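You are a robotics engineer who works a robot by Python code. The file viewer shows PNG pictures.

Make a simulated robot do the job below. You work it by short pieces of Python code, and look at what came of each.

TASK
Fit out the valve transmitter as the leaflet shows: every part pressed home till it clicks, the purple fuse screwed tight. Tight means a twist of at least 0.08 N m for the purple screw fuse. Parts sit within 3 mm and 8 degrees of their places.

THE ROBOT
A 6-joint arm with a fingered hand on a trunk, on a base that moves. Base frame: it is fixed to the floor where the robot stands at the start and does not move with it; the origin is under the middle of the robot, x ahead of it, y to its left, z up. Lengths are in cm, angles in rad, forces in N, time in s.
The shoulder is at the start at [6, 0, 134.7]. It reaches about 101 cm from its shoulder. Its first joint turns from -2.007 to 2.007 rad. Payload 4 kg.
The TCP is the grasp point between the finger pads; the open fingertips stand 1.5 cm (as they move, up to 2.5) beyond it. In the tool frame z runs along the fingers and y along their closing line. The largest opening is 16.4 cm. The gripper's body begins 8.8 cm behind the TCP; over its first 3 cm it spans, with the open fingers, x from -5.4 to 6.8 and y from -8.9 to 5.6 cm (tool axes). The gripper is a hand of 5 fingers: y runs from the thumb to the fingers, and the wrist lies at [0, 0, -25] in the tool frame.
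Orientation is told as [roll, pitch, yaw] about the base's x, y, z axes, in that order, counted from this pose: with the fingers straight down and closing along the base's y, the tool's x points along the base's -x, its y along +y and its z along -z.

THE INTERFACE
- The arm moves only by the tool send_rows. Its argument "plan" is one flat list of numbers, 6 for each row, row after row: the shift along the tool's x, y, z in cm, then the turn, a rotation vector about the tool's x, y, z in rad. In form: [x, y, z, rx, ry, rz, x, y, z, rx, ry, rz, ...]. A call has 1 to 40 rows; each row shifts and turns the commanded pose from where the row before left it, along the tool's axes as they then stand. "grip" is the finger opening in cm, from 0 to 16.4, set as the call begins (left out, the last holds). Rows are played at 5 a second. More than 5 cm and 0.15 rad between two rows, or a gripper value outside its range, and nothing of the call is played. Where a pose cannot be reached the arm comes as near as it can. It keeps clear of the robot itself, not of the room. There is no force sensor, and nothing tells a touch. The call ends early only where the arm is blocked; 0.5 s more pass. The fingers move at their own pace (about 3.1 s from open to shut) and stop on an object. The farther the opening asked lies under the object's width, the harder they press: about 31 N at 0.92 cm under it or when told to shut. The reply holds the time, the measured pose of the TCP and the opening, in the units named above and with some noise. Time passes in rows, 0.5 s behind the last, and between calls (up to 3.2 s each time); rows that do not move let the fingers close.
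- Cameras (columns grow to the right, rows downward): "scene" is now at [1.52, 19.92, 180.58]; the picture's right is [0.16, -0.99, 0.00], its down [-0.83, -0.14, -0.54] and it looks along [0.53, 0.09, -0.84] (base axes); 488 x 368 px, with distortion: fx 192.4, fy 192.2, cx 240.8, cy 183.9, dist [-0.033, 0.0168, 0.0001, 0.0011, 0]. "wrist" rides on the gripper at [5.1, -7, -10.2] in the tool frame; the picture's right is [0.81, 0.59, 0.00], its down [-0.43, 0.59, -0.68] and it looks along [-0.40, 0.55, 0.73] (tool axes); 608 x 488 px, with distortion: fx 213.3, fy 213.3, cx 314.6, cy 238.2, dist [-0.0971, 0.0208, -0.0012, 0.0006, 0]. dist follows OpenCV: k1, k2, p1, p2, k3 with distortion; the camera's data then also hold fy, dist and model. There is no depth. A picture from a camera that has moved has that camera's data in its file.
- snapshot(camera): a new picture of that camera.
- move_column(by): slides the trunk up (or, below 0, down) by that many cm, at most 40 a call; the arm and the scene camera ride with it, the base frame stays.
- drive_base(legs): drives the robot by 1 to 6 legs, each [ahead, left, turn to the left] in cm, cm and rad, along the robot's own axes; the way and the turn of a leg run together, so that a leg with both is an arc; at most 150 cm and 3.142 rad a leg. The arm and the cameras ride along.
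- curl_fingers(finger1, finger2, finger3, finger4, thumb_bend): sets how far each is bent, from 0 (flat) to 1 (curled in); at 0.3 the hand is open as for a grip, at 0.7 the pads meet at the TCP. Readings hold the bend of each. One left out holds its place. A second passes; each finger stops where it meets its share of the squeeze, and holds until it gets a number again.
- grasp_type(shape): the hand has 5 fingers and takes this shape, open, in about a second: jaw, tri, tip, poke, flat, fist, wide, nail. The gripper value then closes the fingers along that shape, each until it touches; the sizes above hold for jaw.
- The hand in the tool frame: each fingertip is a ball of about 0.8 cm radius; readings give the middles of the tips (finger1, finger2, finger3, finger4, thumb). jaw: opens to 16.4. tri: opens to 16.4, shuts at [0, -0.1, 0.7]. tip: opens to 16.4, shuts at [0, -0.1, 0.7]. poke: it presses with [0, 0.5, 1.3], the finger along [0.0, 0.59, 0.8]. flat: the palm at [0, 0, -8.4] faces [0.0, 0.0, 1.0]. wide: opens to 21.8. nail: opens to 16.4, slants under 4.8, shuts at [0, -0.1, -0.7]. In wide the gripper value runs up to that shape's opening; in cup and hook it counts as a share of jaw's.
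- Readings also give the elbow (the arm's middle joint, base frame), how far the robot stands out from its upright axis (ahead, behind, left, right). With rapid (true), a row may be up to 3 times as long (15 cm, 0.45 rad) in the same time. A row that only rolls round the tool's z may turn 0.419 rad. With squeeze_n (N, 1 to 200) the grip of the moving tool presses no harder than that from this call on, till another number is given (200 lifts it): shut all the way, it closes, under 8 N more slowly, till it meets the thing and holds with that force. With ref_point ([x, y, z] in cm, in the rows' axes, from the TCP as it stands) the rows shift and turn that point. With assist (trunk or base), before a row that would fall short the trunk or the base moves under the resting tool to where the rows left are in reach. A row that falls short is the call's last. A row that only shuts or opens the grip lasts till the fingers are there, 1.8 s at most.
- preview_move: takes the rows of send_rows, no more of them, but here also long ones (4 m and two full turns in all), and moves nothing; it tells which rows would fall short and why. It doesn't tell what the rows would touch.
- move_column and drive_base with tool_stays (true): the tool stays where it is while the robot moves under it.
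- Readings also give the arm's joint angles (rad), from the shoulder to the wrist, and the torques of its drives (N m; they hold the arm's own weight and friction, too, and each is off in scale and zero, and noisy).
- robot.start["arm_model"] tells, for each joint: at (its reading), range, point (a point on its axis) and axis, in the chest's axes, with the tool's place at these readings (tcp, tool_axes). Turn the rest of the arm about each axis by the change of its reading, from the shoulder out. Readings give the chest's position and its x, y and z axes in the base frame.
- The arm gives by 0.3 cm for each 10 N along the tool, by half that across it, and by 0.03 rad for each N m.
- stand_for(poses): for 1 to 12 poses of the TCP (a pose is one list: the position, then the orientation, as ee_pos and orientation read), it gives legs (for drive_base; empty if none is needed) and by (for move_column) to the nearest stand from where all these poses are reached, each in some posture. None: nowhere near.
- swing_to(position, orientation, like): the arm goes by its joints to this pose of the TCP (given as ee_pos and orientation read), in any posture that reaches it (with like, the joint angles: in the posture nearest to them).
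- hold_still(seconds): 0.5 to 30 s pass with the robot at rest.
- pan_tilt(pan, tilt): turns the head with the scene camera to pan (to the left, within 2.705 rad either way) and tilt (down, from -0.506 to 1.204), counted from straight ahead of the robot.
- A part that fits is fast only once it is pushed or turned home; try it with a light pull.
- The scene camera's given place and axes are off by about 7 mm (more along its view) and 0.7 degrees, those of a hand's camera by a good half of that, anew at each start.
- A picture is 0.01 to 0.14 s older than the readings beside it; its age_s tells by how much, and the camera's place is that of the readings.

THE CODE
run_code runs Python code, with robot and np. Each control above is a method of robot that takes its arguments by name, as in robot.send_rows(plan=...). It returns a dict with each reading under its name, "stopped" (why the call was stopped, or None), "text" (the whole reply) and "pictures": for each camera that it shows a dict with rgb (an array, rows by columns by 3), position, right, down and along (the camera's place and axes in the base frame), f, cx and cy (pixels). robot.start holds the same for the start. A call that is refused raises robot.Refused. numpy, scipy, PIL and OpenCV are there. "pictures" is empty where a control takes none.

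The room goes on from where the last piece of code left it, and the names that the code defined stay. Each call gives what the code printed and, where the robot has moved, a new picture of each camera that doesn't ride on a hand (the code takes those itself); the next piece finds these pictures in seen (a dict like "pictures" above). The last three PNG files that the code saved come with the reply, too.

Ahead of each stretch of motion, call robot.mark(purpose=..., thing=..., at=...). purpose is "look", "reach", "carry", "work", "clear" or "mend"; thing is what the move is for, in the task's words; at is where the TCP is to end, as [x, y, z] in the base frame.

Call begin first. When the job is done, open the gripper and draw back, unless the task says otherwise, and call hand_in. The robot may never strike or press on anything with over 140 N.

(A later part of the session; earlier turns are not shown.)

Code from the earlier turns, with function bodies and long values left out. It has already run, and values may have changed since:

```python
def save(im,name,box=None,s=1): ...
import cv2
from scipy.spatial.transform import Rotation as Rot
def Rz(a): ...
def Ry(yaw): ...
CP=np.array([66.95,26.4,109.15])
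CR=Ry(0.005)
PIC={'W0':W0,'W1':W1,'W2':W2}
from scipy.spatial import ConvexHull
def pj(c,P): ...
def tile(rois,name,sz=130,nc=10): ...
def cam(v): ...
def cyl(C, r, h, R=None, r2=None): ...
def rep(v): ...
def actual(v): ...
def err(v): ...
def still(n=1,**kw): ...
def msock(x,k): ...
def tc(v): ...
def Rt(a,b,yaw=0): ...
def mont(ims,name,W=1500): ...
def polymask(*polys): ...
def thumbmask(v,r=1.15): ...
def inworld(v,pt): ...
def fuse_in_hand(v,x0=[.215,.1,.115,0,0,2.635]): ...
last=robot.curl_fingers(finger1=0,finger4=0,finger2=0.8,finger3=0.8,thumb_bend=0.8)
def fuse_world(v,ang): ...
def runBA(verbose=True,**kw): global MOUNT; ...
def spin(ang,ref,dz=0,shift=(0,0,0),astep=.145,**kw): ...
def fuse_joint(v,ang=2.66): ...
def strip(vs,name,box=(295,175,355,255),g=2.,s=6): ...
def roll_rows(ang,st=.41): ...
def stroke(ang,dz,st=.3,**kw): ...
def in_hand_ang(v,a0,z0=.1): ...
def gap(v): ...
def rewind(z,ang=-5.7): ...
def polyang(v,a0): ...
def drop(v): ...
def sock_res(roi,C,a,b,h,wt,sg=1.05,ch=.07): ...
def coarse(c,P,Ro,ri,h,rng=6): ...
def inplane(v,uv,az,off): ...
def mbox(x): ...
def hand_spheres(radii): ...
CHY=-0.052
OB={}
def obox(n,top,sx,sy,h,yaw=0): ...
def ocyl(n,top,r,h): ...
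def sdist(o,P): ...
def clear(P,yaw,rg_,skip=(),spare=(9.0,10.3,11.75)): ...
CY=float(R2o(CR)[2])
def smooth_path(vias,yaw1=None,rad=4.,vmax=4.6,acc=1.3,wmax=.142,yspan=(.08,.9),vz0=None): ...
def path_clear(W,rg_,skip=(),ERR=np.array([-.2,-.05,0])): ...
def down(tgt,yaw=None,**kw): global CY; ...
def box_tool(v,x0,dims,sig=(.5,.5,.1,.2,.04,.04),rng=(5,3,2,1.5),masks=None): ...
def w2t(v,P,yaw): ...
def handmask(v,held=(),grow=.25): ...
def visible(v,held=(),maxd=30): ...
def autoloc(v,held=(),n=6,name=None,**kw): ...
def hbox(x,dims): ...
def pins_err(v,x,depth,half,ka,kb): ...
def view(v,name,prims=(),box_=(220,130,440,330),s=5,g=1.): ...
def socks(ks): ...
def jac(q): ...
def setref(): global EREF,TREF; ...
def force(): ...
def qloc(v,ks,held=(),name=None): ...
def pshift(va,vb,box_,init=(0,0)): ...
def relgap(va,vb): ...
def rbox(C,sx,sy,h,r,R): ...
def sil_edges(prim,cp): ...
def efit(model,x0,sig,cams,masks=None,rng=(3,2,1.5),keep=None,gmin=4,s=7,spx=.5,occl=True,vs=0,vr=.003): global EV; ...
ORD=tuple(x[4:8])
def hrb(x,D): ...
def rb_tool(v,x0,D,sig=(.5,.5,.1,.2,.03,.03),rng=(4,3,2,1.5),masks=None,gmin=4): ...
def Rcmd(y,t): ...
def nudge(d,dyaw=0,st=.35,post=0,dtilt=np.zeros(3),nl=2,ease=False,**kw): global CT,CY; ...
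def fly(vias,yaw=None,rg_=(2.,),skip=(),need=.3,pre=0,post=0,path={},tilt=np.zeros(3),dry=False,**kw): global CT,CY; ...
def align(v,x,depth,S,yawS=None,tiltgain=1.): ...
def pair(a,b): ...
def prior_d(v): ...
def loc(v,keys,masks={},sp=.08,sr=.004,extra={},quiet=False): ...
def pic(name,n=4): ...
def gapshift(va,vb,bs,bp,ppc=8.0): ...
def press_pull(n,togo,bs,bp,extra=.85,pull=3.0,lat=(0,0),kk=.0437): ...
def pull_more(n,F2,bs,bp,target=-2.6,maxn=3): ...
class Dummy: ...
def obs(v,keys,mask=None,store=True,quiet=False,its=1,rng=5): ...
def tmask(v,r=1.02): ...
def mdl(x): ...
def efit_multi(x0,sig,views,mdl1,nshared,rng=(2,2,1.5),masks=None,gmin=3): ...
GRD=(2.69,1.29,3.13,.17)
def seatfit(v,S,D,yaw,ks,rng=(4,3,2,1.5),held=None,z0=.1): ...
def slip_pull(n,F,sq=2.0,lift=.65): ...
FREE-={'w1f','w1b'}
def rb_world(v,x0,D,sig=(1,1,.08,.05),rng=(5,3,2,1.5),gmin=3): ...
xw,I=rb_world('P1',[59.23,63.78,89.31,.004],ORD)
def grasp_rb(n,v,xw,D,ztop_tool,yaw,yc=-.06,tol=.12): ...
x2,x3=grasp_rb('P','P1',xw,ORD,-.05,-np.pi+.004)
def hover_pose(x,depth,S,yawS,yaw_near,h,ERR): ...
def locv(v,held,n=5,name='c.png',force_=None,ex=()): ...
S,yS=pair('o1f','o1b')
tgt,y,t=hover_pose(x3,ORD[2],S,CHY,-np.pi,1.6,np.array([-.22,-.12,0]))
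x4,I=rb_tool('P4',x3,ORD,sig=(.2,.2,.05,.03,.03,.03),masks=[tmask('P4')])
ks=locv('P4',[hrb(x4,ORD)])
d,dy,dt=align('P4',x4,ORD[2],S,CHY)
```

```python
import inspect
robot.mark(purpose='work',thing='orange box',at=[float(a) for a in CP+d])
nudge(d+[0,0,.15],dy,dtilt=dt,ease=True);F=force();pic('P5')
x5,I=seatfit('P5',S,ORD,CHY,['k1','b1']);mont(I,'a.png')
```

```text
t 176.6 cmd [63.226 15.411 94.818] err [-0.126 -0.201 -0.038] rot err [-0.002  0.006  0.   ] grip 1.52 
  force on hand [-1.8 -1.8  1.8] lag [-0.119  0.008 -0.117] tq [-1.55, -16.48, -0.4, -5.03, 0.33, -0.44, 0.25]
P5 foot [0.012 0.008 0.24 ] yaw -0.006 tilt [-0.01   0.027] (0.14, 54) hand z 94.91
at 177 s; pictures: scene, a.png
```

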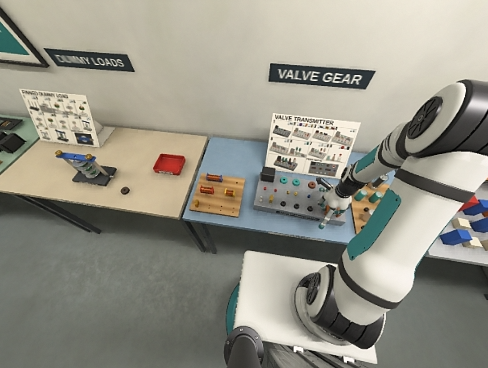

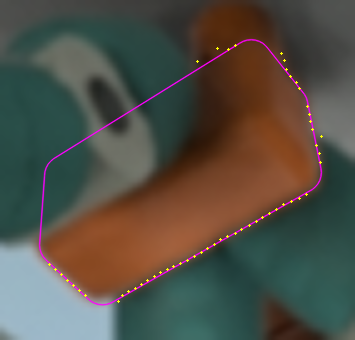

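```python
nudge([0,0,-1.0],st=.34,post=1);F=force();pic('P6')
x6,I=seatfit('P6',S,ORD,CHY,['k1','b1']);mont(I,'a.png')
```

```text
t 177.6 cmd [63.226 15.411 93.818] err [-0.276 -0.311  0.752] rot err [ 0.001  0.003 -0.001] grip 1.57 
  force on hand [-2.4 -3.  16.9] lag [-0.269 -0.102  0.673] tq [-2.13, -10.42, -0.5, -2.12, 0.43, -0.44, 0.25]
P6 foot [0.01  0.004 0.059] yaw -0.002 tilt [0.024 0.017] (0.08, 56) hand z 94.58
at 178 s; pictures: scene, a.png
```

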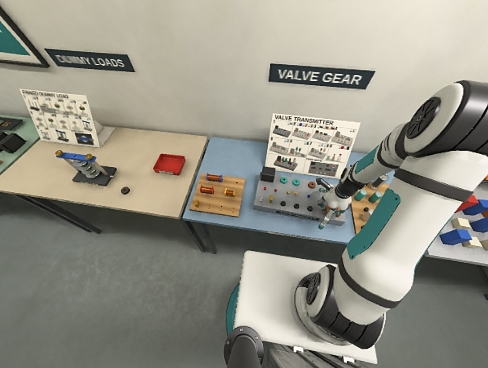

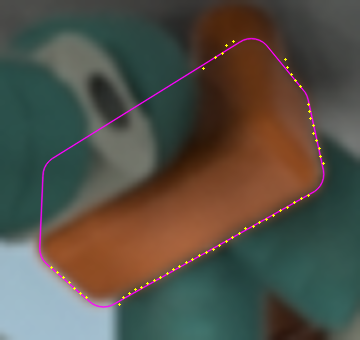

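```python
nudge([0,0,-.17],st=.34);F=force()
slip_pull('P7',F)
xa,I1=seatfit('P7a',S,ORD,CHY,['k1','b1']);xb,I2=seatfit('P7b',S,ORD,CHY,['k1','b1']);mont(I1+I2,'a.png')
```

```text
t 178.0 cmd [63.226 15.411 93.648] err [-0.276 -0.271  0.882] rot err [-0.     0.002 -0.001] grip 1.58 
  force on hand [-2.2 -3.1 20.9] lag [-0.269 -0.062  0.803] tq [-2.23, -8.77, -1.05, -1.16, 0.43, -0.38, 0.27]
t 179.4 cmd [63.226 15.411 94.284] err [-0.086 -0.151  0.276] rot err [ 0.     0.005 -0.001] grip 1.47 
  force on hand [-0.6 -2.1  5.6] lag [-0.079  0.058  0.197] tq [-2.17, -14.4, -0.83, -3.64, 0.21, -0.11, 0.33]
t 180.6 cmd [63.226 15.411 94.934] err [-0.176 -0.171 -0.134] rot err [ 0.     0.005 -0.001] grip 1.36 
  force on hand [ 0.6 -2.2 -1. ] lag [-0.169  0.038 -0.213] tq [-1.37, -16.94, -0.29, -4.08, 0.3, 0.14, 0.29]
[[10.78, -3.43, -0.6], [0.68, 1.31, 0.71], [-0.76, 1.3, 0.74], [-10.59, -3.55, -0.5], [0.02, -1.38, 0.61]]
P7a foot [0.015 0.006 0.101] yaw -0.004 tilt [0.038 0.011] (0.09, 58) hand z 94.5
P7b foot [0.008 0.007 0.059] yaw -0.001 tilt [0.043 0.009] (0.11, 55) hand z 94.89
at 181 s; pictures: scene, a.png
```

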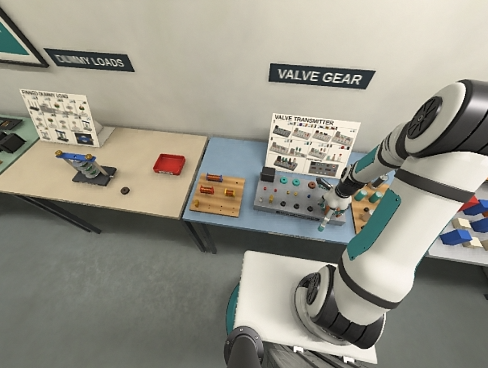

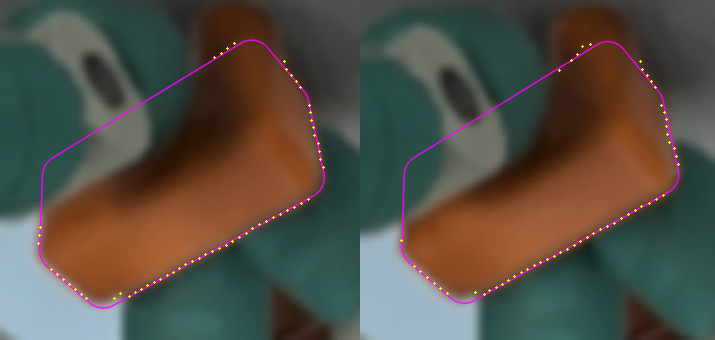

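```python
print(OB['g2'],OB['ycoil'],OB['rcoil'],OB['bcoil'],OB['lboard'],OB['rboard'],OB['fuse'],OB['p_w1'],OB['chassis'],OB['trafo'])
HELD=None;FREE-={'o1f','o1b'};obox('p_o1',S+[0,0,2],3.6,1.4,2,CHY)
G2=np.array([59.17,75.65,90.55])
W=fly([CP+[0,0,3.5],[61.5,28,102],[59.5,62,101],G2+[0,.1,5.5],G2+[0,.1,3.5]],-np.pi,rg_=(2.2,),skip=['p_o1'],dry=True)
```

```text
('box', array([59.2, 75.5, 89.3]), array([1.325, 0.575, 1.45 ]), 0) ('box', array([67.2 , 60.9 , 89.35]), array([1.55, 2.65, 2.05]), 0) ('box', array([67.3, 72.9, 89.3]), array([1.45, 3.4 , 2.  ]), 0) ('box', array([75.15, 70.9 , 89.45]), array([1.35, 4.2 , 2.05]), 0) ('box', array([67.6, 66.5, 86.6]), array([11.2 , 11.5 ,  0.75]), 0) ('box', array([ 71.5, -10.3,  86.6]), array([15.25, 10.65,  0.75]), 0) ('cyl', array([69.295,  9.517, 93.64 ]), array([1.22, 0.8 ]), 0) ('box', array([64.267, 40.725, 94.495]), array([1.35, 0.65, 1.6 ]), -0.052) ('box', array([70.3, 27.1, 88.7]), array([10.2, 21.3,  3. ]), -0.052) ('box', array([78. , 43.4, 94.5]), array([2.7 , 3.05, 3.  ]), -0.052)
rows 19 clearance (1.54, 'p_o2', 0)
at 181 s; pictures: none, as the robot has not moved
```

```python
robot.mark(purpose='clear',thing='orange box',at=[float(a) for a in CP+[0,0,3.5]])
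still(1,grip=2.9,squeeze_n=200);pic('P8')
robot.mark(purpose='reach',thing='gold box',at=[59.17,75.7,90.05])
fly([CP+[0,0,3.5],[61.5,28,102],[59.5,62,101],G2+[0,.1,5.5],G2+[0,.1,3.5]],-np.pi,rg_=(2.2,),skip=['p_o1'])
pic('Q1');xw,I=rb_world('Q1',[*G2,0],GRD);mont(I,'a.png');save(PIC['Q1']['rgb'],'b.png',None,2)
x8,I=seatfit('P8',S,ORD,CHY,['k1','b1']);mont(I,'c.png')
```

```text
t 182.2 cmd [63.226 15.411 94.934] err [-0.076 -0.081 -0.034] rot err [0.    0.005 0.001] grip 2.94 
rows 19 clearance (1.54, 'p_o2', 0)
t 186.9 cmd [59.17 75.75 94.05] err [-0.18  0.   -0.1 ] rot err [-0.003  0.002 -0.006] grip 2.94 
Q1 world [59.177 75.982 90.528  0.017] (0.19, 50)
P8 foot [0.018 0.001 0.075] yaw 0.021 tilt [ 0.048 -0.03 ] (0.15, 67) hand z 94.98
at 187 s; pictures: scene, a.png, b.png, c.png
```

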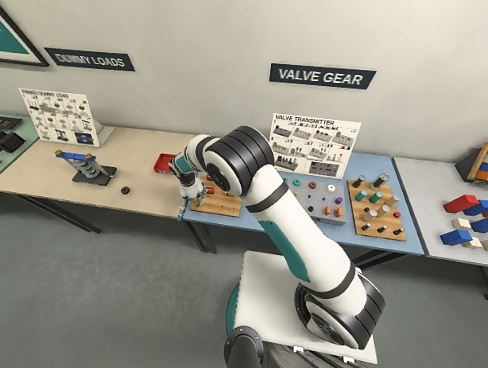

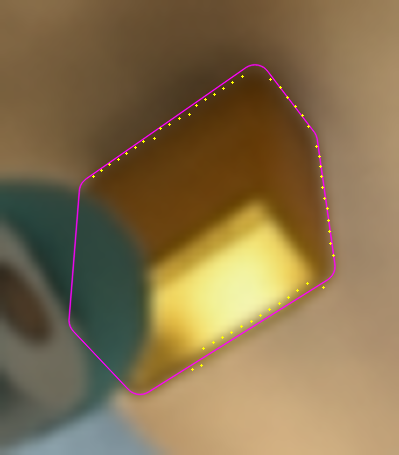

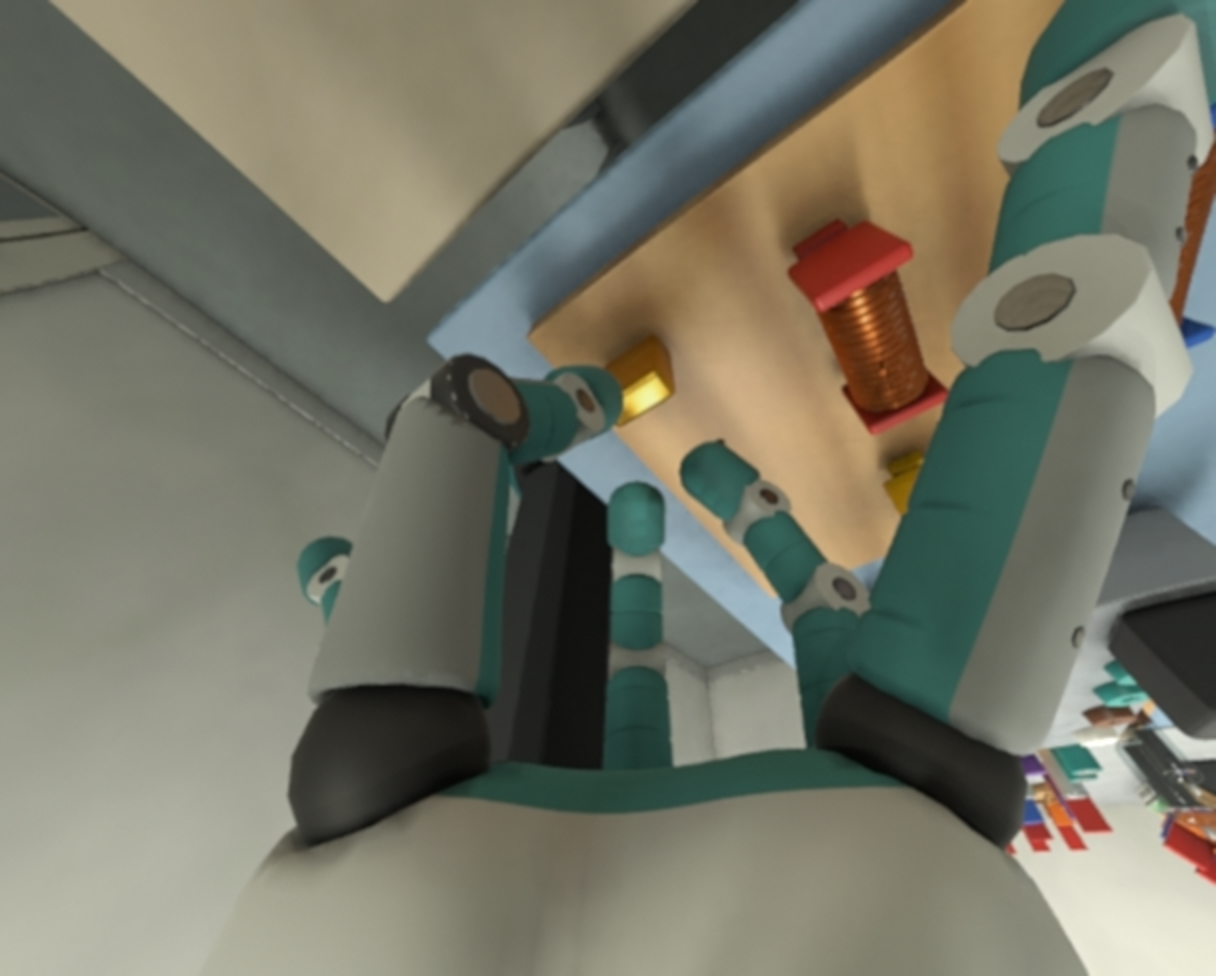

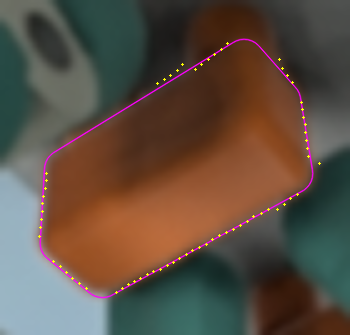

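```python
cl=clear(np.r_[xw[:2],90.0],-np.pi,(2.2,1.4),skip=['g2']);print(cl);assert cl[0]>.4
x2,x3=grasp_rb('Q','Q1',xw,GRD,-.5,-np.pi+0.01)
```

```text
(1.05, 'lboard')
t 188.2 cmd [59.331 75.95  90.077] err [-0.121 -0.23  -0.007] rot err [-0.007  0.005 -0.001] grip 2.94 
Q2 in hand [ 0.079 -0.324 -0.375  0.014 -0.006  0.   ] (0.3, 68)
t 188.7 cmd [59.407 76.215 90.077] err [-0.277 -0.215 -0.007] rot err [-0.007  0.005 -0.001] grip 2.94 
Q2b in hand [-0.043  0.021 -0.38   0.02  -0.007  0.   ] (0.26, 68)
t 190.4 cmd [59.407 76.215 90.077] err [-0.277 -0.255  0.013] rot err [-0.007  0.005 -0.001] grip 1.46 
[[9.96, -3.23, -0.08], [0.6, 1.1, 0.47], [-0.6, 1.09, 0.7], [-9.87, -3.19, 0.01], [-0.07, -1.28, 0.5]]
Q3 in hand [-0.07  -0.021 -0.375 -0.004 -0.029 -0.004] (0.07, 53)
at 190 s; pictures: scene, a.png
```

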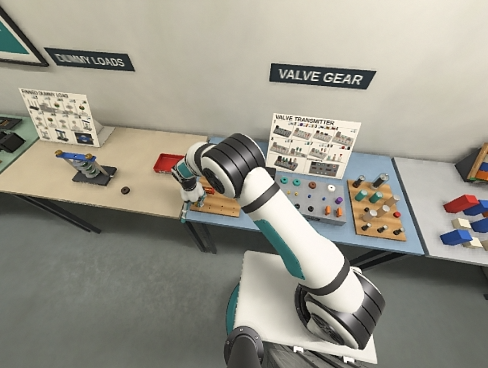

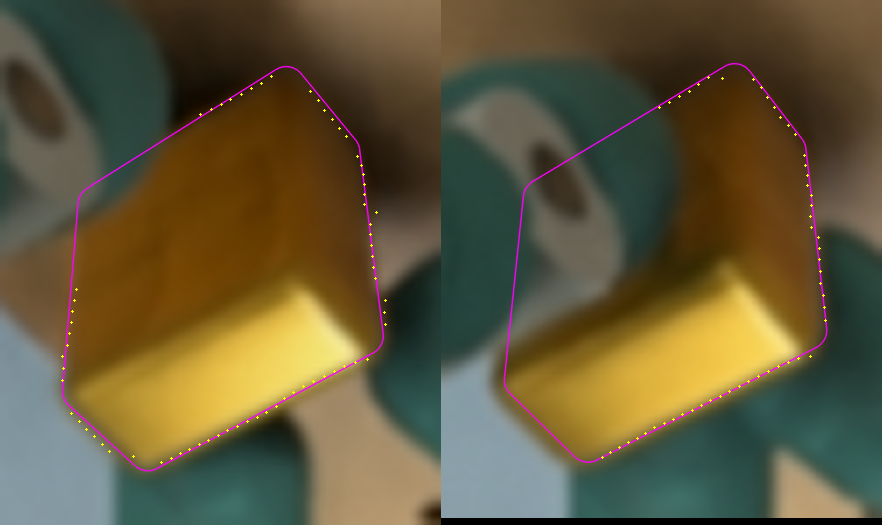

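```python
S,yS=pair('w2f','w2b');del OB['g2'];HELD=np.array([[a,0,z,.7] for a in(-.8,.8) for z in(1.,2.2)]+[[a,0,3.3,.25] for a in(-.7,.7)])
tgt,yw,tl=hover_pose(x3,GRD[2],S,CHY,-np.pi+CHY,1.6,np.array([-.18,-.15,0]));print(tgt,yw,tl)
robot.mark(purpose='carry',thing='gold box',at=[float(a) for a in tgt])
fly([CP+[0,0,5],[60.5,62,100],tgt+[-.3,2,3.2],tgt+[0,0,2],tgt],yw,rg_=(1.4,),skip=['lboard'],tilt=tl)
pic('Q4');setref();x4,I=rb_tool('Q4',x3,GRD,sig=(.3,.3,.06,.05,.05,.05),masks=[tmask('Q4')],gmin=3);mont(I,'a.png')
ks=locv('Q4',[hrb(x4,GRD)]);d,dy,dt=align('Q4',x4,GRD[2],S,CHY);view('Q4','b.png',socks(['w2f','w2b','r1','r2']),(200,110,460,330),4);
```

```text
[64.746 45.367 97.252] -3.189809508568562 [ 0.031 -0.009  0.   ]
rows 13 clearance (0.72, 'held-s_w2b', 12)
t 193.5 cmd [64.746 45.367 97.252] err [-0.096 -0.077 -0.132] rot err [-0.002  0.004 -0.003] grip 1.45 
Q4 in hand [-0.051 -0.052 -0.371 -0.015 -0.046 -0.011] (0.08, 54)
loc Q4 ['r2'] [-0.001 -0.003  0.001] [ 0.102 -0.088 -0.005] prior [ 0.041 -0.054 -0.028] res px [0.1 0. ]
to go [-0.132 -0.032 -1.529] dyaw 0.0133 dtilt [ 0.019 -0.008  0.   ]
at 193 s; pictures: scene, a.png, c.png, b.png
```

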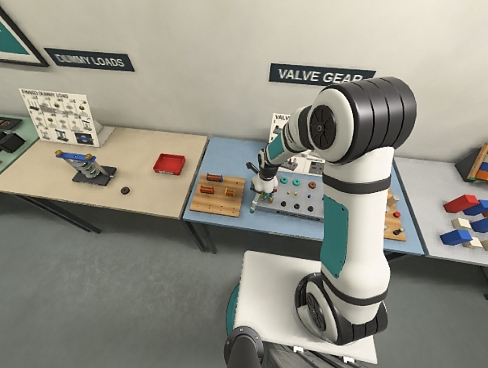

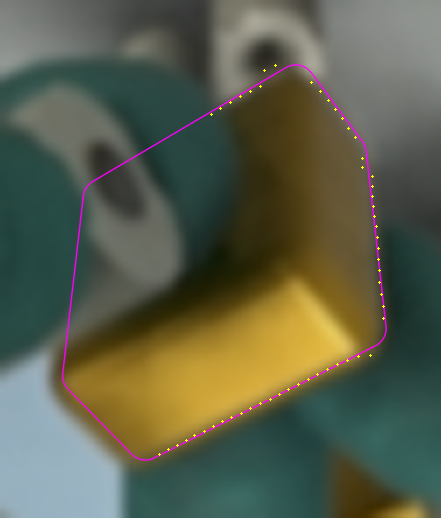

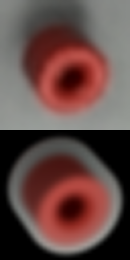

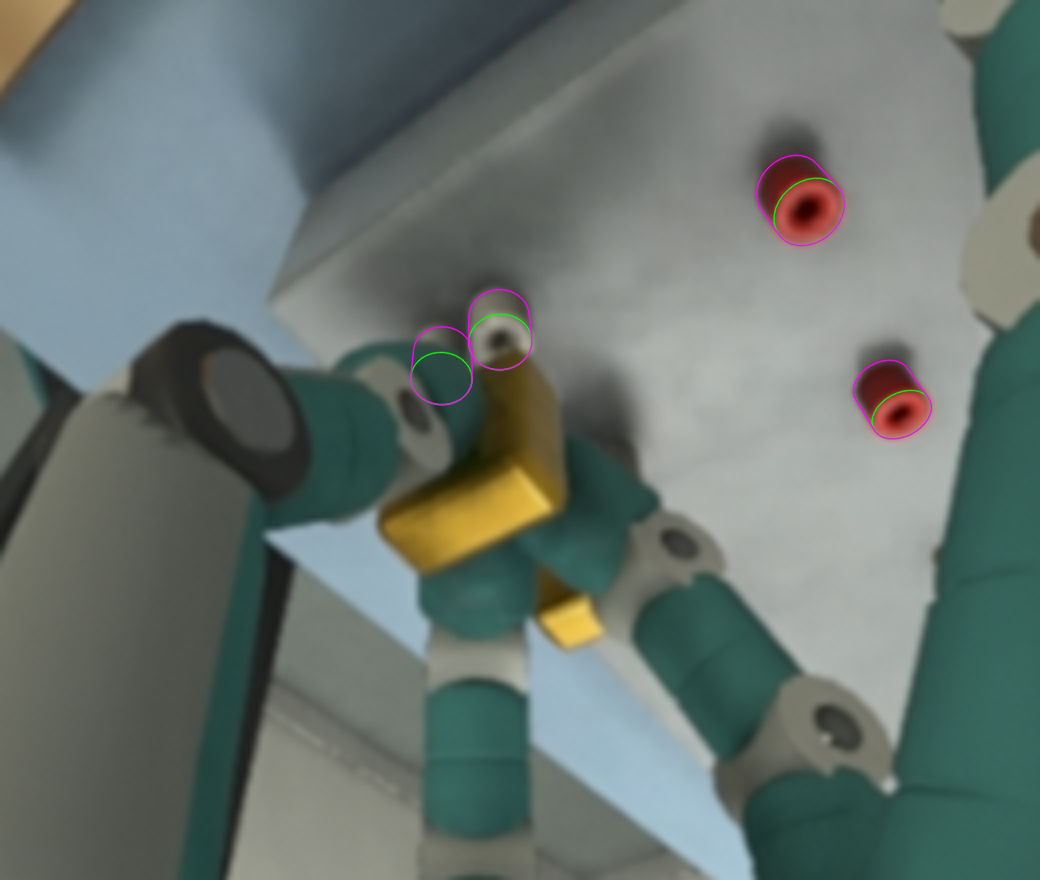

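```python
m=tmask('Q4').copy()
uv=pj(tc('Q4'),hrb(x4,GRD)[1]);print(uv)
m[260:280,305:335]=1;m[254:260,308:320]=1
Is=[]
x4b,I=rb_tool('Q4',x4,GRD,sig=(.3,.3,.2,.05,.05,.05),masks=[m],gmin=3);Is+=I
def mdl(x): return [hrb(x,(x[6],x[7],GRD[2],GRD[3]))]
xx,e,I=efit(mdl,np.r_[x4,GRD[:2]],[.3,.3,.2,.05,.05,.05,.05,.03],[tc('Q4')],masks=[m],gmin=3);print(xx,e);Is+=I
mont(Is,'a.png');qloc('Q4',['r1','r2'],[hrb(x4,GRD)]);
for x_ in(x4,x4b): align('Q4',x_,GRD[2],S,CHY)
```

```text
[[330.431 222.8  ]
 [298.223 240.139]
 [307.297 249.431]
 [338.884 233.412]]
Q4 in hand [-0.041 -0.082 -0.399 -0.017 -0.053 -0.012] (0.1, 56)
[-0.03  -0.21  -0.55  -0.017 -0.068 -0.011  2.75   1.293] (0.14, 63)
loc Q4 ['r1', 'r2'] [-0.    -0.003  0.001] [ 0.104 -0.106 -0.025] prior [ 0.041 -0.054 -0.028] res px [-0.  -0.1  0.1  0.1]
to go [-0.134 -0.022 -1.504] dyaw 0.0132 dtilt [ 0.018 -0.008  0.   ]
to go [-0.145 -0.047 -1.534] dyaw 0.0156 dtilt [ 0.026 -0.009  0.   ]
at 193 s; pictures: a.png
```

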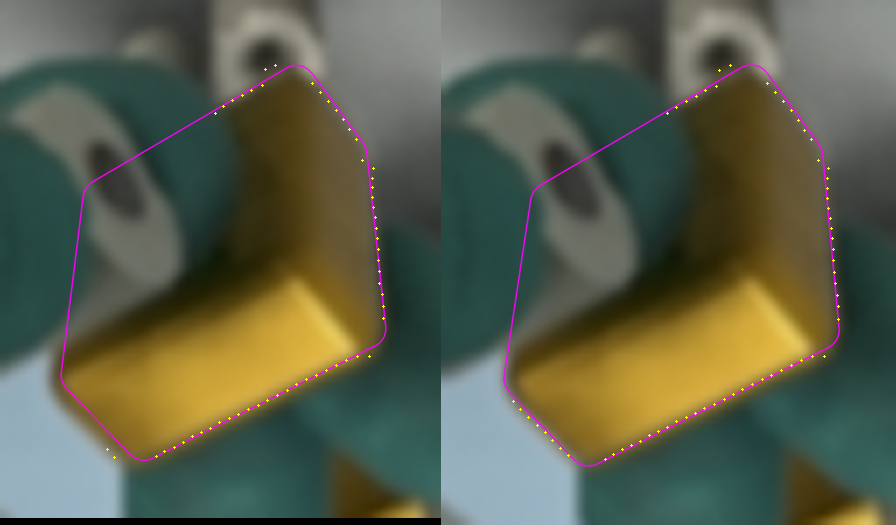

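```python
xm=(x4b+xx[:6])/2;d,dy,dt=align('Q4',xm,GRD[2],S,CHY,tiltgain=.6)
robot.mark(purpose='work',thing='gold box',at=[float(a) for a in CP+d])
nudge(d+[0,0,.2],dy,dtilt=dt,ease=True);F=force();pic('Q5')
x5,I=seatfit('Q5',S,GRD,CHY,['r1','r2']);mont(I,'a.png')
```

```text
to go [-0.142 -0.068 -1.613] dyaw 0.0156 dtilt [ 0.02  -0.005  0.   ]
t 194.8 cmd [64.604 45.3   95.839] err [-0.104 -0.17  -0.019] rot err [-0.006  0.001 -0.003] grip 1.45 
  force on hand [-1.  -0.4 -1. ] lag [-0.008 -0.092  0.113] tq [0.22, -17.69, -0.61, -6.48, 0.15, -0.42, 0.21]
Q5 foot [ 0.013 -0.011  0.22 ] yaw 0.015 tilt [ 0.077 -0.008] (0.12, 52) hand z 95.92
at 195 s; pictures: scene, a.png
```

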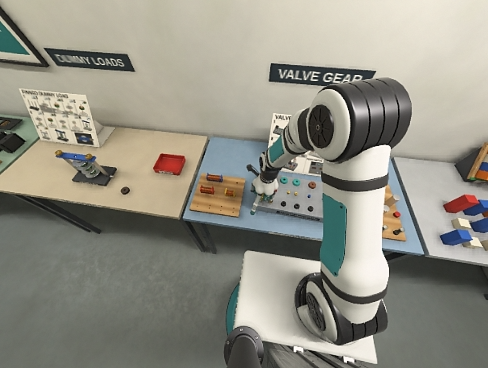

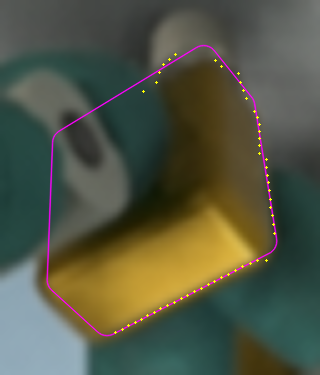

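```python
print(clear(CP+[-.1,-.15,-.4],CY,(1.4,2.2),skip=['s_w2f','s_w2b']))
nudge([0,0,-1.15],st=.34,post=1);F=force();pic('Q6')
def seatfit2(v,S,D,yaw,ks,m2=None):
    m=handmask(v,[],grow=-.08).astype(float);loc(v,ks,masks={k:m for k in ks},quiet=True)
    def mdl(x):
        R=Rot.from_rotvec([x[4],x[5],0]).as_matrix();return [rbox(S+x[:3]+R@[0,0,D[2]],*D,R@Rz(x[3]))]
    x,e,I=efit(mdl,[0,0,.2,yaw,0,0],[.05,.05,.3,.1,.1,.1],[cam(v)],masks=[tmask(v,.85)],gmin=3,rng=(5,4,3,2,1.5),s=5)
    print(v,'foot',x[:3],'yaw',round(x[3]-yaw,3),'tilt',x[4:],e,'hand z',round(actual(v)[0][2],2));return x,I
x5,I0=seatfit2('Q5',S,GRD,CHY,['r1','r2']);x6,I=seatfit2('Q6',S,GRD,CHY,['r1','r2']);mont(I0+I,'a.png')
```

```text
(0.21, 'p_w1')
t 195.9 cmd [64.604 45.3   94.689] err [-0.094 -0.3    0.731] rot err [-0.004 -0.003  0.   ] grip 1.45 
  force on hand [-2.6 -2.  14. ] lag [ 0.002 -0.222  0.863] tq [-0.27, -12.29, -0.33, -3.97, 0.18, -0.88, 0.17]
Q5 foot [ 0.038 -0.02   0.543] yaw -0.007 tilt [-0.019  0.024] (0.14, 63) hand z 95.92
Q6 foot [0.018 0.018 0.196] yaw -0.005 tilt [-0.047  0.041] (0.14, 61) hand z 95.36
at 196 s; pictures: scene, a.png
```

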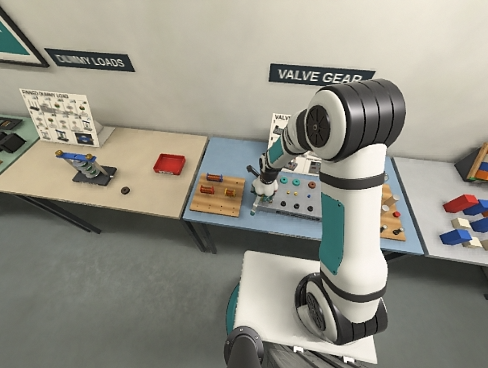

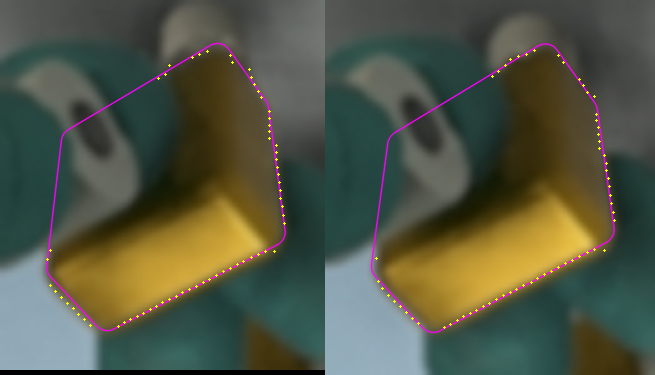

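```python
nudge([0,0,-.34],st=.35,post=1);F=force();pic('Q7');x7,I0=seatfit2('Q7',S,GRD,CHY,['r1','r2'])
if F[2]>18:
    slip_pull('Q8',F)
    xa,I1=seatfit2('Q8a',S,GRD,CHY,['r1','r2']);xb,I2=seatfit2('Q8b',S,GRD,CHY,['r1','r2']);I0+=I1+I2
mont(I0,'a.png')
```

```text
t 196.4 cmd [64.604 45.3   94.349] err [-0.084 -0.3    1.031] rot err [-0.004 -0.005  0.   ] grip 1.46 
  force on hand [-4.2 -0.9 23.2] lag [ 0.012 -0.222  1.163] tq [0.01, -8.32, 0.16, -2.67, -0.09, -1.06, 0.2]
Q7 foot [0.023 0.015 0.148] yaw -0.004 tilt [-0.036  0.039] (0.17, 63) hand z 95.3
t 197.9 cmd [64.604 45.3   95.076] err [-0.064 -0.26   0.294] rot err [-0.004 -0.002 -0.002] grip 1.32 
  force on hand [ 0.3 -1.4  2.7] lag [ 0.032 -0.182  0.426] tq [-0.51, -16.56, -0.46, -4.64, 0.26, -0.24, 0.28]
t 199.0 cmd [64.604 45.3   95.726] err [-0.254 -0.21  -0.036] rot err [-0.006  0.001 -0.001] grip 1.36 
  force on hand [ 0.8 -1.7 -3.5] lag [-0.158 -0.132  0.096] tq [-1.63, -18.93, -1.17, -6.09, 0.2, -0.16, 0.34]
[[10.55, -3.37, -0.43], [0.84, 1.3, 0.74], [-0.73, 1.26, 0.6], [-10.5, -3.27, -0.38], [-0.04, -1.45, 0.72]]
Q8a foot [0.016 0.01  0.152] yaw -0.003 tilt [-0.031  0.037] (0.15, 65) hand z 95.32
Q8b foot [0.007 0.011 0.183] yaw 0.007 tilt [-0.044  0.03 ] (0.16, 66) hand z 95.67
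at 199 s; pictures: scene, a.png
```

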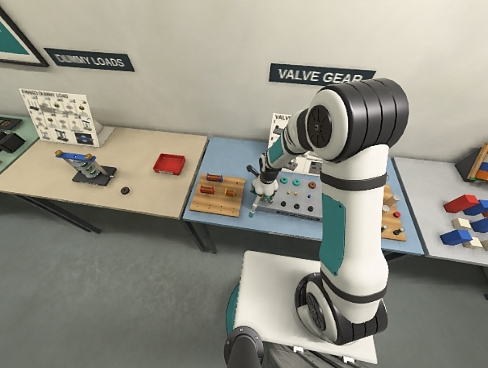

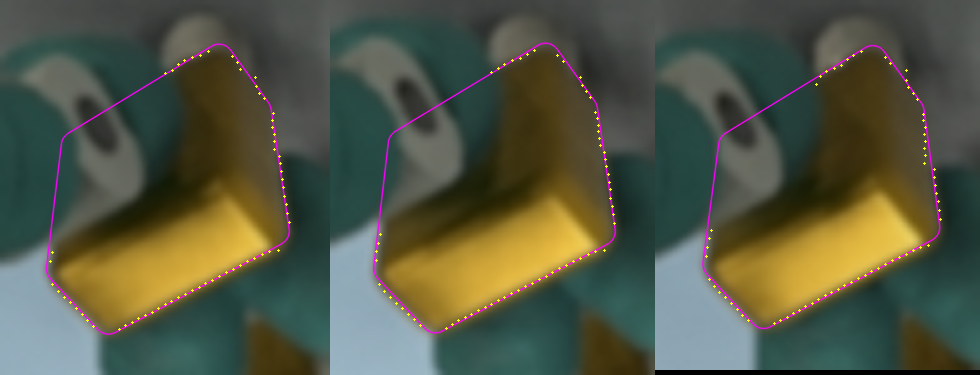

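```python
print(list(PIC.keys()))
C0={'y':np.array([67.2,60.9,89.6]),'r':np.array([67.3,72.9,89.6]),'b':np.array([75.15,70.9,89.6])}
for k,P in C0.items():
    L=[]
    for v in PIC:
        try: c=cam(v)
        except Exception as e: continue
        dd=P-c['position'];n=np.linalg.norm(dd)
        if n<32 and dd@c['along']>.5*n:
            uv=pj(c,P)[0]
            if 10<uv[0]<600 and 10<uv[1]<370: L.append((v,round(n,1),uv.round().astype(int).tolist(),int(handmask(v)[int(uv[1]),int(uv[0])])))
    print(k,L)
```

```text
['W0', 'W1', 'W2', 'L1', 'L2', 'L3', 'F1', 'F2', 'F2b', 'F3', 'F4', 'F5', 'F6', 'F7', 'F8', 'F9', 'F10', 'F11', 'F12', 'F13', 'F14', 'F15', 'F16', 'F17', 'F18', 'F19', 'F20', 'F21', 'F22', 'F23', 'F24', 'F25', 'F26', 'F27', 'F28', 'F29', 'O1', 'O2', 'O3', 'O4', 'O5', 'O6', 'O7', 'O8', 'O9', 'O10', 'O11', 'O12', 'O13', 'O14', 'O15', 'O16', 'O20', 'O21', 'O22', 'O23', 'O24', 'O25', 'O26', 'O27', 'O28', 'G1', 'G2', 'G3', 'G4', 'G5', 'G6', 'G7p', 'G7q', 'G7r', 'G7r0', 'G7s', 'G8', 'G9', 'G10p', 'G10q', 'G10r', 'G10s', 'G11', 'G12', 'G13', 'G14', 'G15', 'G16', 'G17', 'G18', 'G19', 'G20', 'G21', 'G22', 'G23', 'G24', 'G25', 'G26', 'G27', 'G28', 'G30', 'G31', 'G32', 'G33', 'G34', 'G35', 'G36', 'G37', 'G40', 'G41a', 'G41b', 'G42', 'P1', 'P2', 'P3', 'P4', 'P5', 'P6', 'P7a', 'P7b', 'P8', 'Q1', 'Q2', 'Q2b', 'Q3', 'Q4', 'Q5', 'Q6', 'Q7', 'Q8a', 'Q8b']
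y [('L3', np.float64(31.8), [359, 170], 1), ('F1', np.float64(24.1), [385, 163], 1), ('F2', np.float64(18.1), [420, 214], 1), ('F2b', np.float64(18.1), [420, 214], 1), ('F3', np.float64(15.8), [450, 249], 0), ('F4', np.float64(15.8), [450, 249], 0), ('F5', np.float64(21.4), [406, 184], 1), ('O1', np.float64(21.2), [269, 263], 0), ('O2', np.float64(18.9), [261, 301], 0), ('O3', np.float64(18.9), [261, 300], 0), ('G1', np.float64(19.4), [161, 166], 1), ('G2', np.float64(16.6), [126, 200], 1), ('G3', np.float64(16.6), [125, 200], 1), ('G7p', np.float64(31.9), [394, 306], 0), ('G10p', np.float64(31.9), [395, 306], 0), ('G10q', np.float64(32.0), [394, 306], 0), ('G28', np.float64(31.9), [398, 301], 0), ('G30', np.float64(32.0), [397, 301], 0), ('G31', np.float64(32.0), [398, 301], 0), ('G32', np.float64(32.0), [398, 301], 0), ('G33', np.float64(32.0), [398, 300], 0), ('G40', np.float64(31.9), [398, 301], 0), ('G41a', np.float64(31.9), [398, 300], 0), ('P1', np.float64(17.1), [435, 172], 1), ('P2', np.float64(14.3), [465, 211], 0), ('P3', np.float64(14.3), [466, 210], 0), ('Q1', np.float64(26.5), [464, 257], 0), ('Q2', np.float64(24.7), [480, 291], 0), ('Q2b', np.float64(24.9), [481, 292], 0), ('Q3', np.float64(24.9), [481, 291], 0)]
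r [('F1', np.float64(31.0), [377, 245], 0), ('F2', np.float64(26.9), [397, 298], 0), ('F2b', np.float64(26.9), [397, 298], 0), ('F3', np.float64(25.3), [412, 329], 0), ('F4', np.float64(25.4), [412, 329], 0), ('F5', np.float64(29.1), [390, 268], 0), ('O1', np.float64(29.0), [334, 313], 0), ('O2', np.float64(27.4), [335, 345], 0), ('O3', np.float64(27.4), [335, 345], 0), ('G1', np.float64(21.9), [271, 257], 0), ('G2', np.float64(19.7), [264, 295], 0), ('G3', np.float64(19.7), [263, 295], 0), ('Q1', np.float64(17.7), [436, 166], 1), ('Q2', np.float64(14.9), [461, 199], 0), ('Q2b', np.float64(15.0), [463, 202], 0), ('Q3', np.float64(15.0), [463, 201], 0)]
b [('F1', np.float64(29.0), [320, 240], 1), ('F2', np.float64(24.3), [328, 294], 0), ('F2b', np.float64(24.3), [329, 294], 0), ('F3', np.float64(22.4), [335, 327], 0), ('F4', np.float64(22.5), [335, 327], 0), ('F5', np.float64(26.7), [328, 263], 0), ('O1', np.float64(32.0), [279, 323], 1), ('O2', np.float64(30.4), [273, 353], 1), ('O3', np.float64(30.4), [274, 353], 1), ('G1', np.float64(26.5), [209, 275], 0), ('G2', np.float64(24.8), [194, 310], 0), ('G3', np.float64(24.8), [194, 310], 0), ('Q1', np.float64(21.7), [560, 126], 0)]
at 199 s; pictures: none, as the robot has not moved
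```

```python
def crop(v,P,w=55,s=4,g=1.,prims=()):
    uv=pj(cam(v),P)[0].round().astype(int);b=(max(0,uv[0]-w),max(0,uv[1]-w),min(608,uv[0]+w),min(488,uv[1]+w))
    I=view(v,None,prims,b,s,g);cv2.putText(I,f'{v} {b[0]},{b[1]}',(4,16),0,.55,(255,255,255),1,cv2.LINE_AA);return I
mont([crop(v,C0['y'],w=50,s=5) for v in['F1','F2','G1','G2','P1','F5']],'a.png')
mont([crop('Q1',C0['r'],w=75,s=5),crop('Q2',C0['r'],w=75,s=5),crop('F1',C0['b'],w=50,s=5),crop('L3',C0['b'],w=50,s=5),crop('O1',C0['b'],w=50,s=5)],'b.png')
```

```text
at 199 s; pictures: a.png, b.png
```

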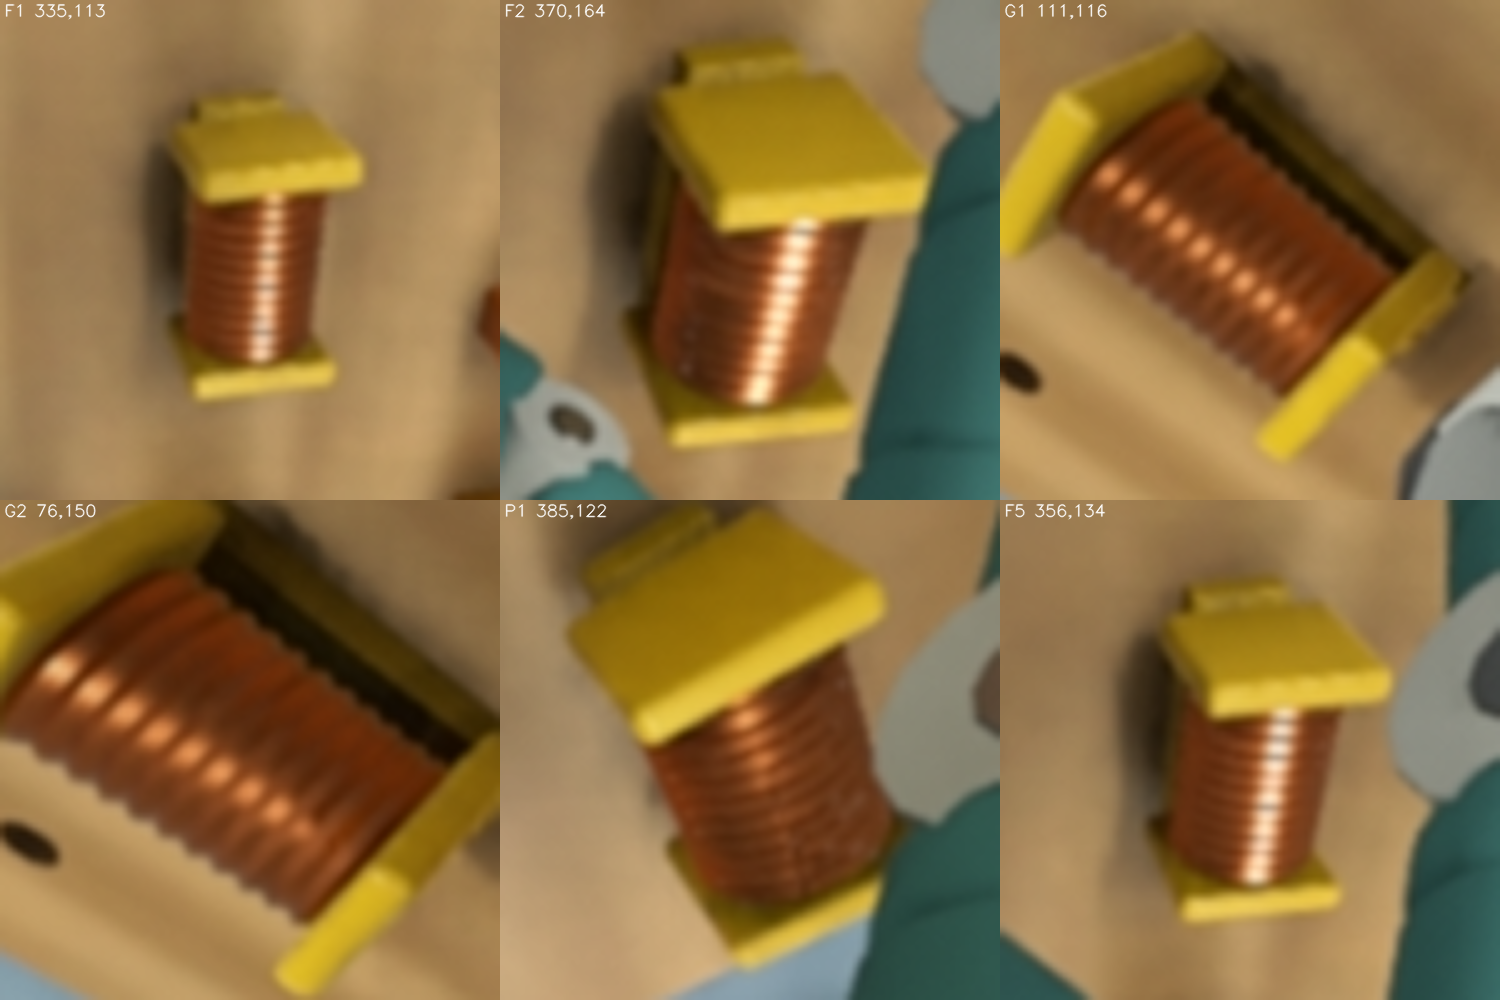

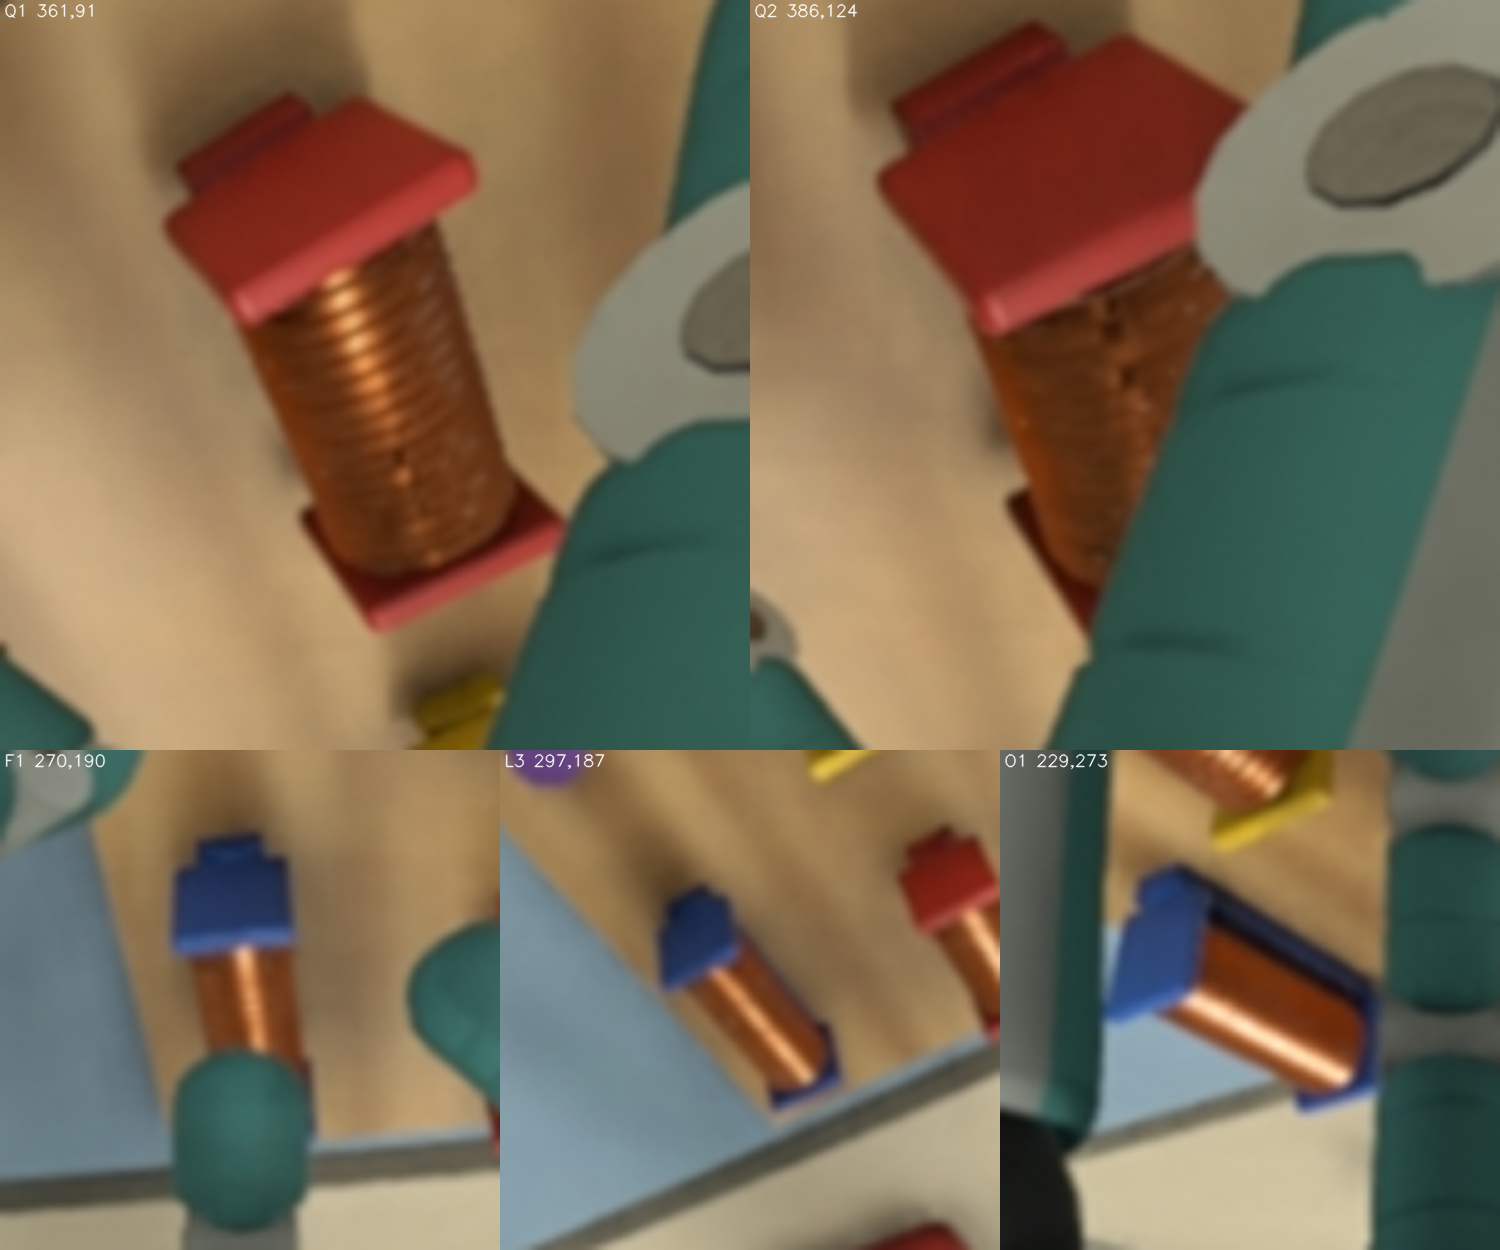

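```python
src=inspect.getsource(efit)
src=src.replace("def efit(","def efit3(").replace("for f_,u,sc in zip(fs,Us,scs):","for f_,u,sc,P3 in zip(fs,Us,scs,Ps):")
src=src.replace("if occl and any((H[:,:2]@u+H[:,2]).max()<1.0+rr for H,rr in hulls[pi+1:]): continue","if occl and any(seg_hit(H3,c['position'],P3+(a3 if (pj(c,P3+a3*.05)[0]-pj(c,P3)[0])@nn>0 else -a3)*rad(p)) for j,H3 in enumerate(HH) if j!=pi): continue")
src=src.replace("pr=model(x[:nx]);data=[];","pr=model(x[:nx]);HH=[hull3(p) for p in pr];data=[];")
def hull3(p,g=.05):
    E=ConvexHull(np.r_[p[1],p[2]],qhull_options='QJ').equations.copy();E[:,3]-=(p[4] if len(p)>4 else 0)+g;return E
def seg_hit(E,A,B):
    a=E[:,:3]@A+E[:,3];dv=E[:,:3]@(B-A);t=-a/np.where(np.abs(dv)<1e-9,1e-9,dv)
    t0=max(0,t[dv<0].max(initial=0));t1=min(1,t[dv>=0].min(initial=1));return t0<t1
exec(src)
def coil(C,R,D):
    "C top centre; axis along local y; D=(L,W,Hc,t,r,wb,hb,Lb)"
    L,W,Hc,t,r,wb,hb,Lb=D;C=np.array(C);ey,ez=R[:,1],R[:,2];Rd=np.c_[R[:,2],R[:,0],R[:,1]]
    dr=cyl(C-ez*Hc/2+ey*(L/2-t),r,L-2*t,Rd)
    return [rbox(C-ez*Hc,wb,Lb,hb,.07,R),('sil',)+dr[1:],rbox(C+ey*(L-t)/2,W,t,Hc,.07,R),rbox(C-ey*(L-t)/2,W,t,Hc,.07,R)]
Dy=[5.3,3.1,3.1,.4,1.3,1.9,.8,5.3]
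def cropm(v,prs,P,w=55,s=4): return crop(v,P,w,s,prims=[p[:4] for p in prs])
mont([cropm(v,coil([67.2,60.9,91.4],np.eye(3),Dy),C0['y'],w=50,s=5) for v in['F1','F2','G1','G2','P1','F5']],'a.png')
```

```text
at 199 s; pictures: a.png
```

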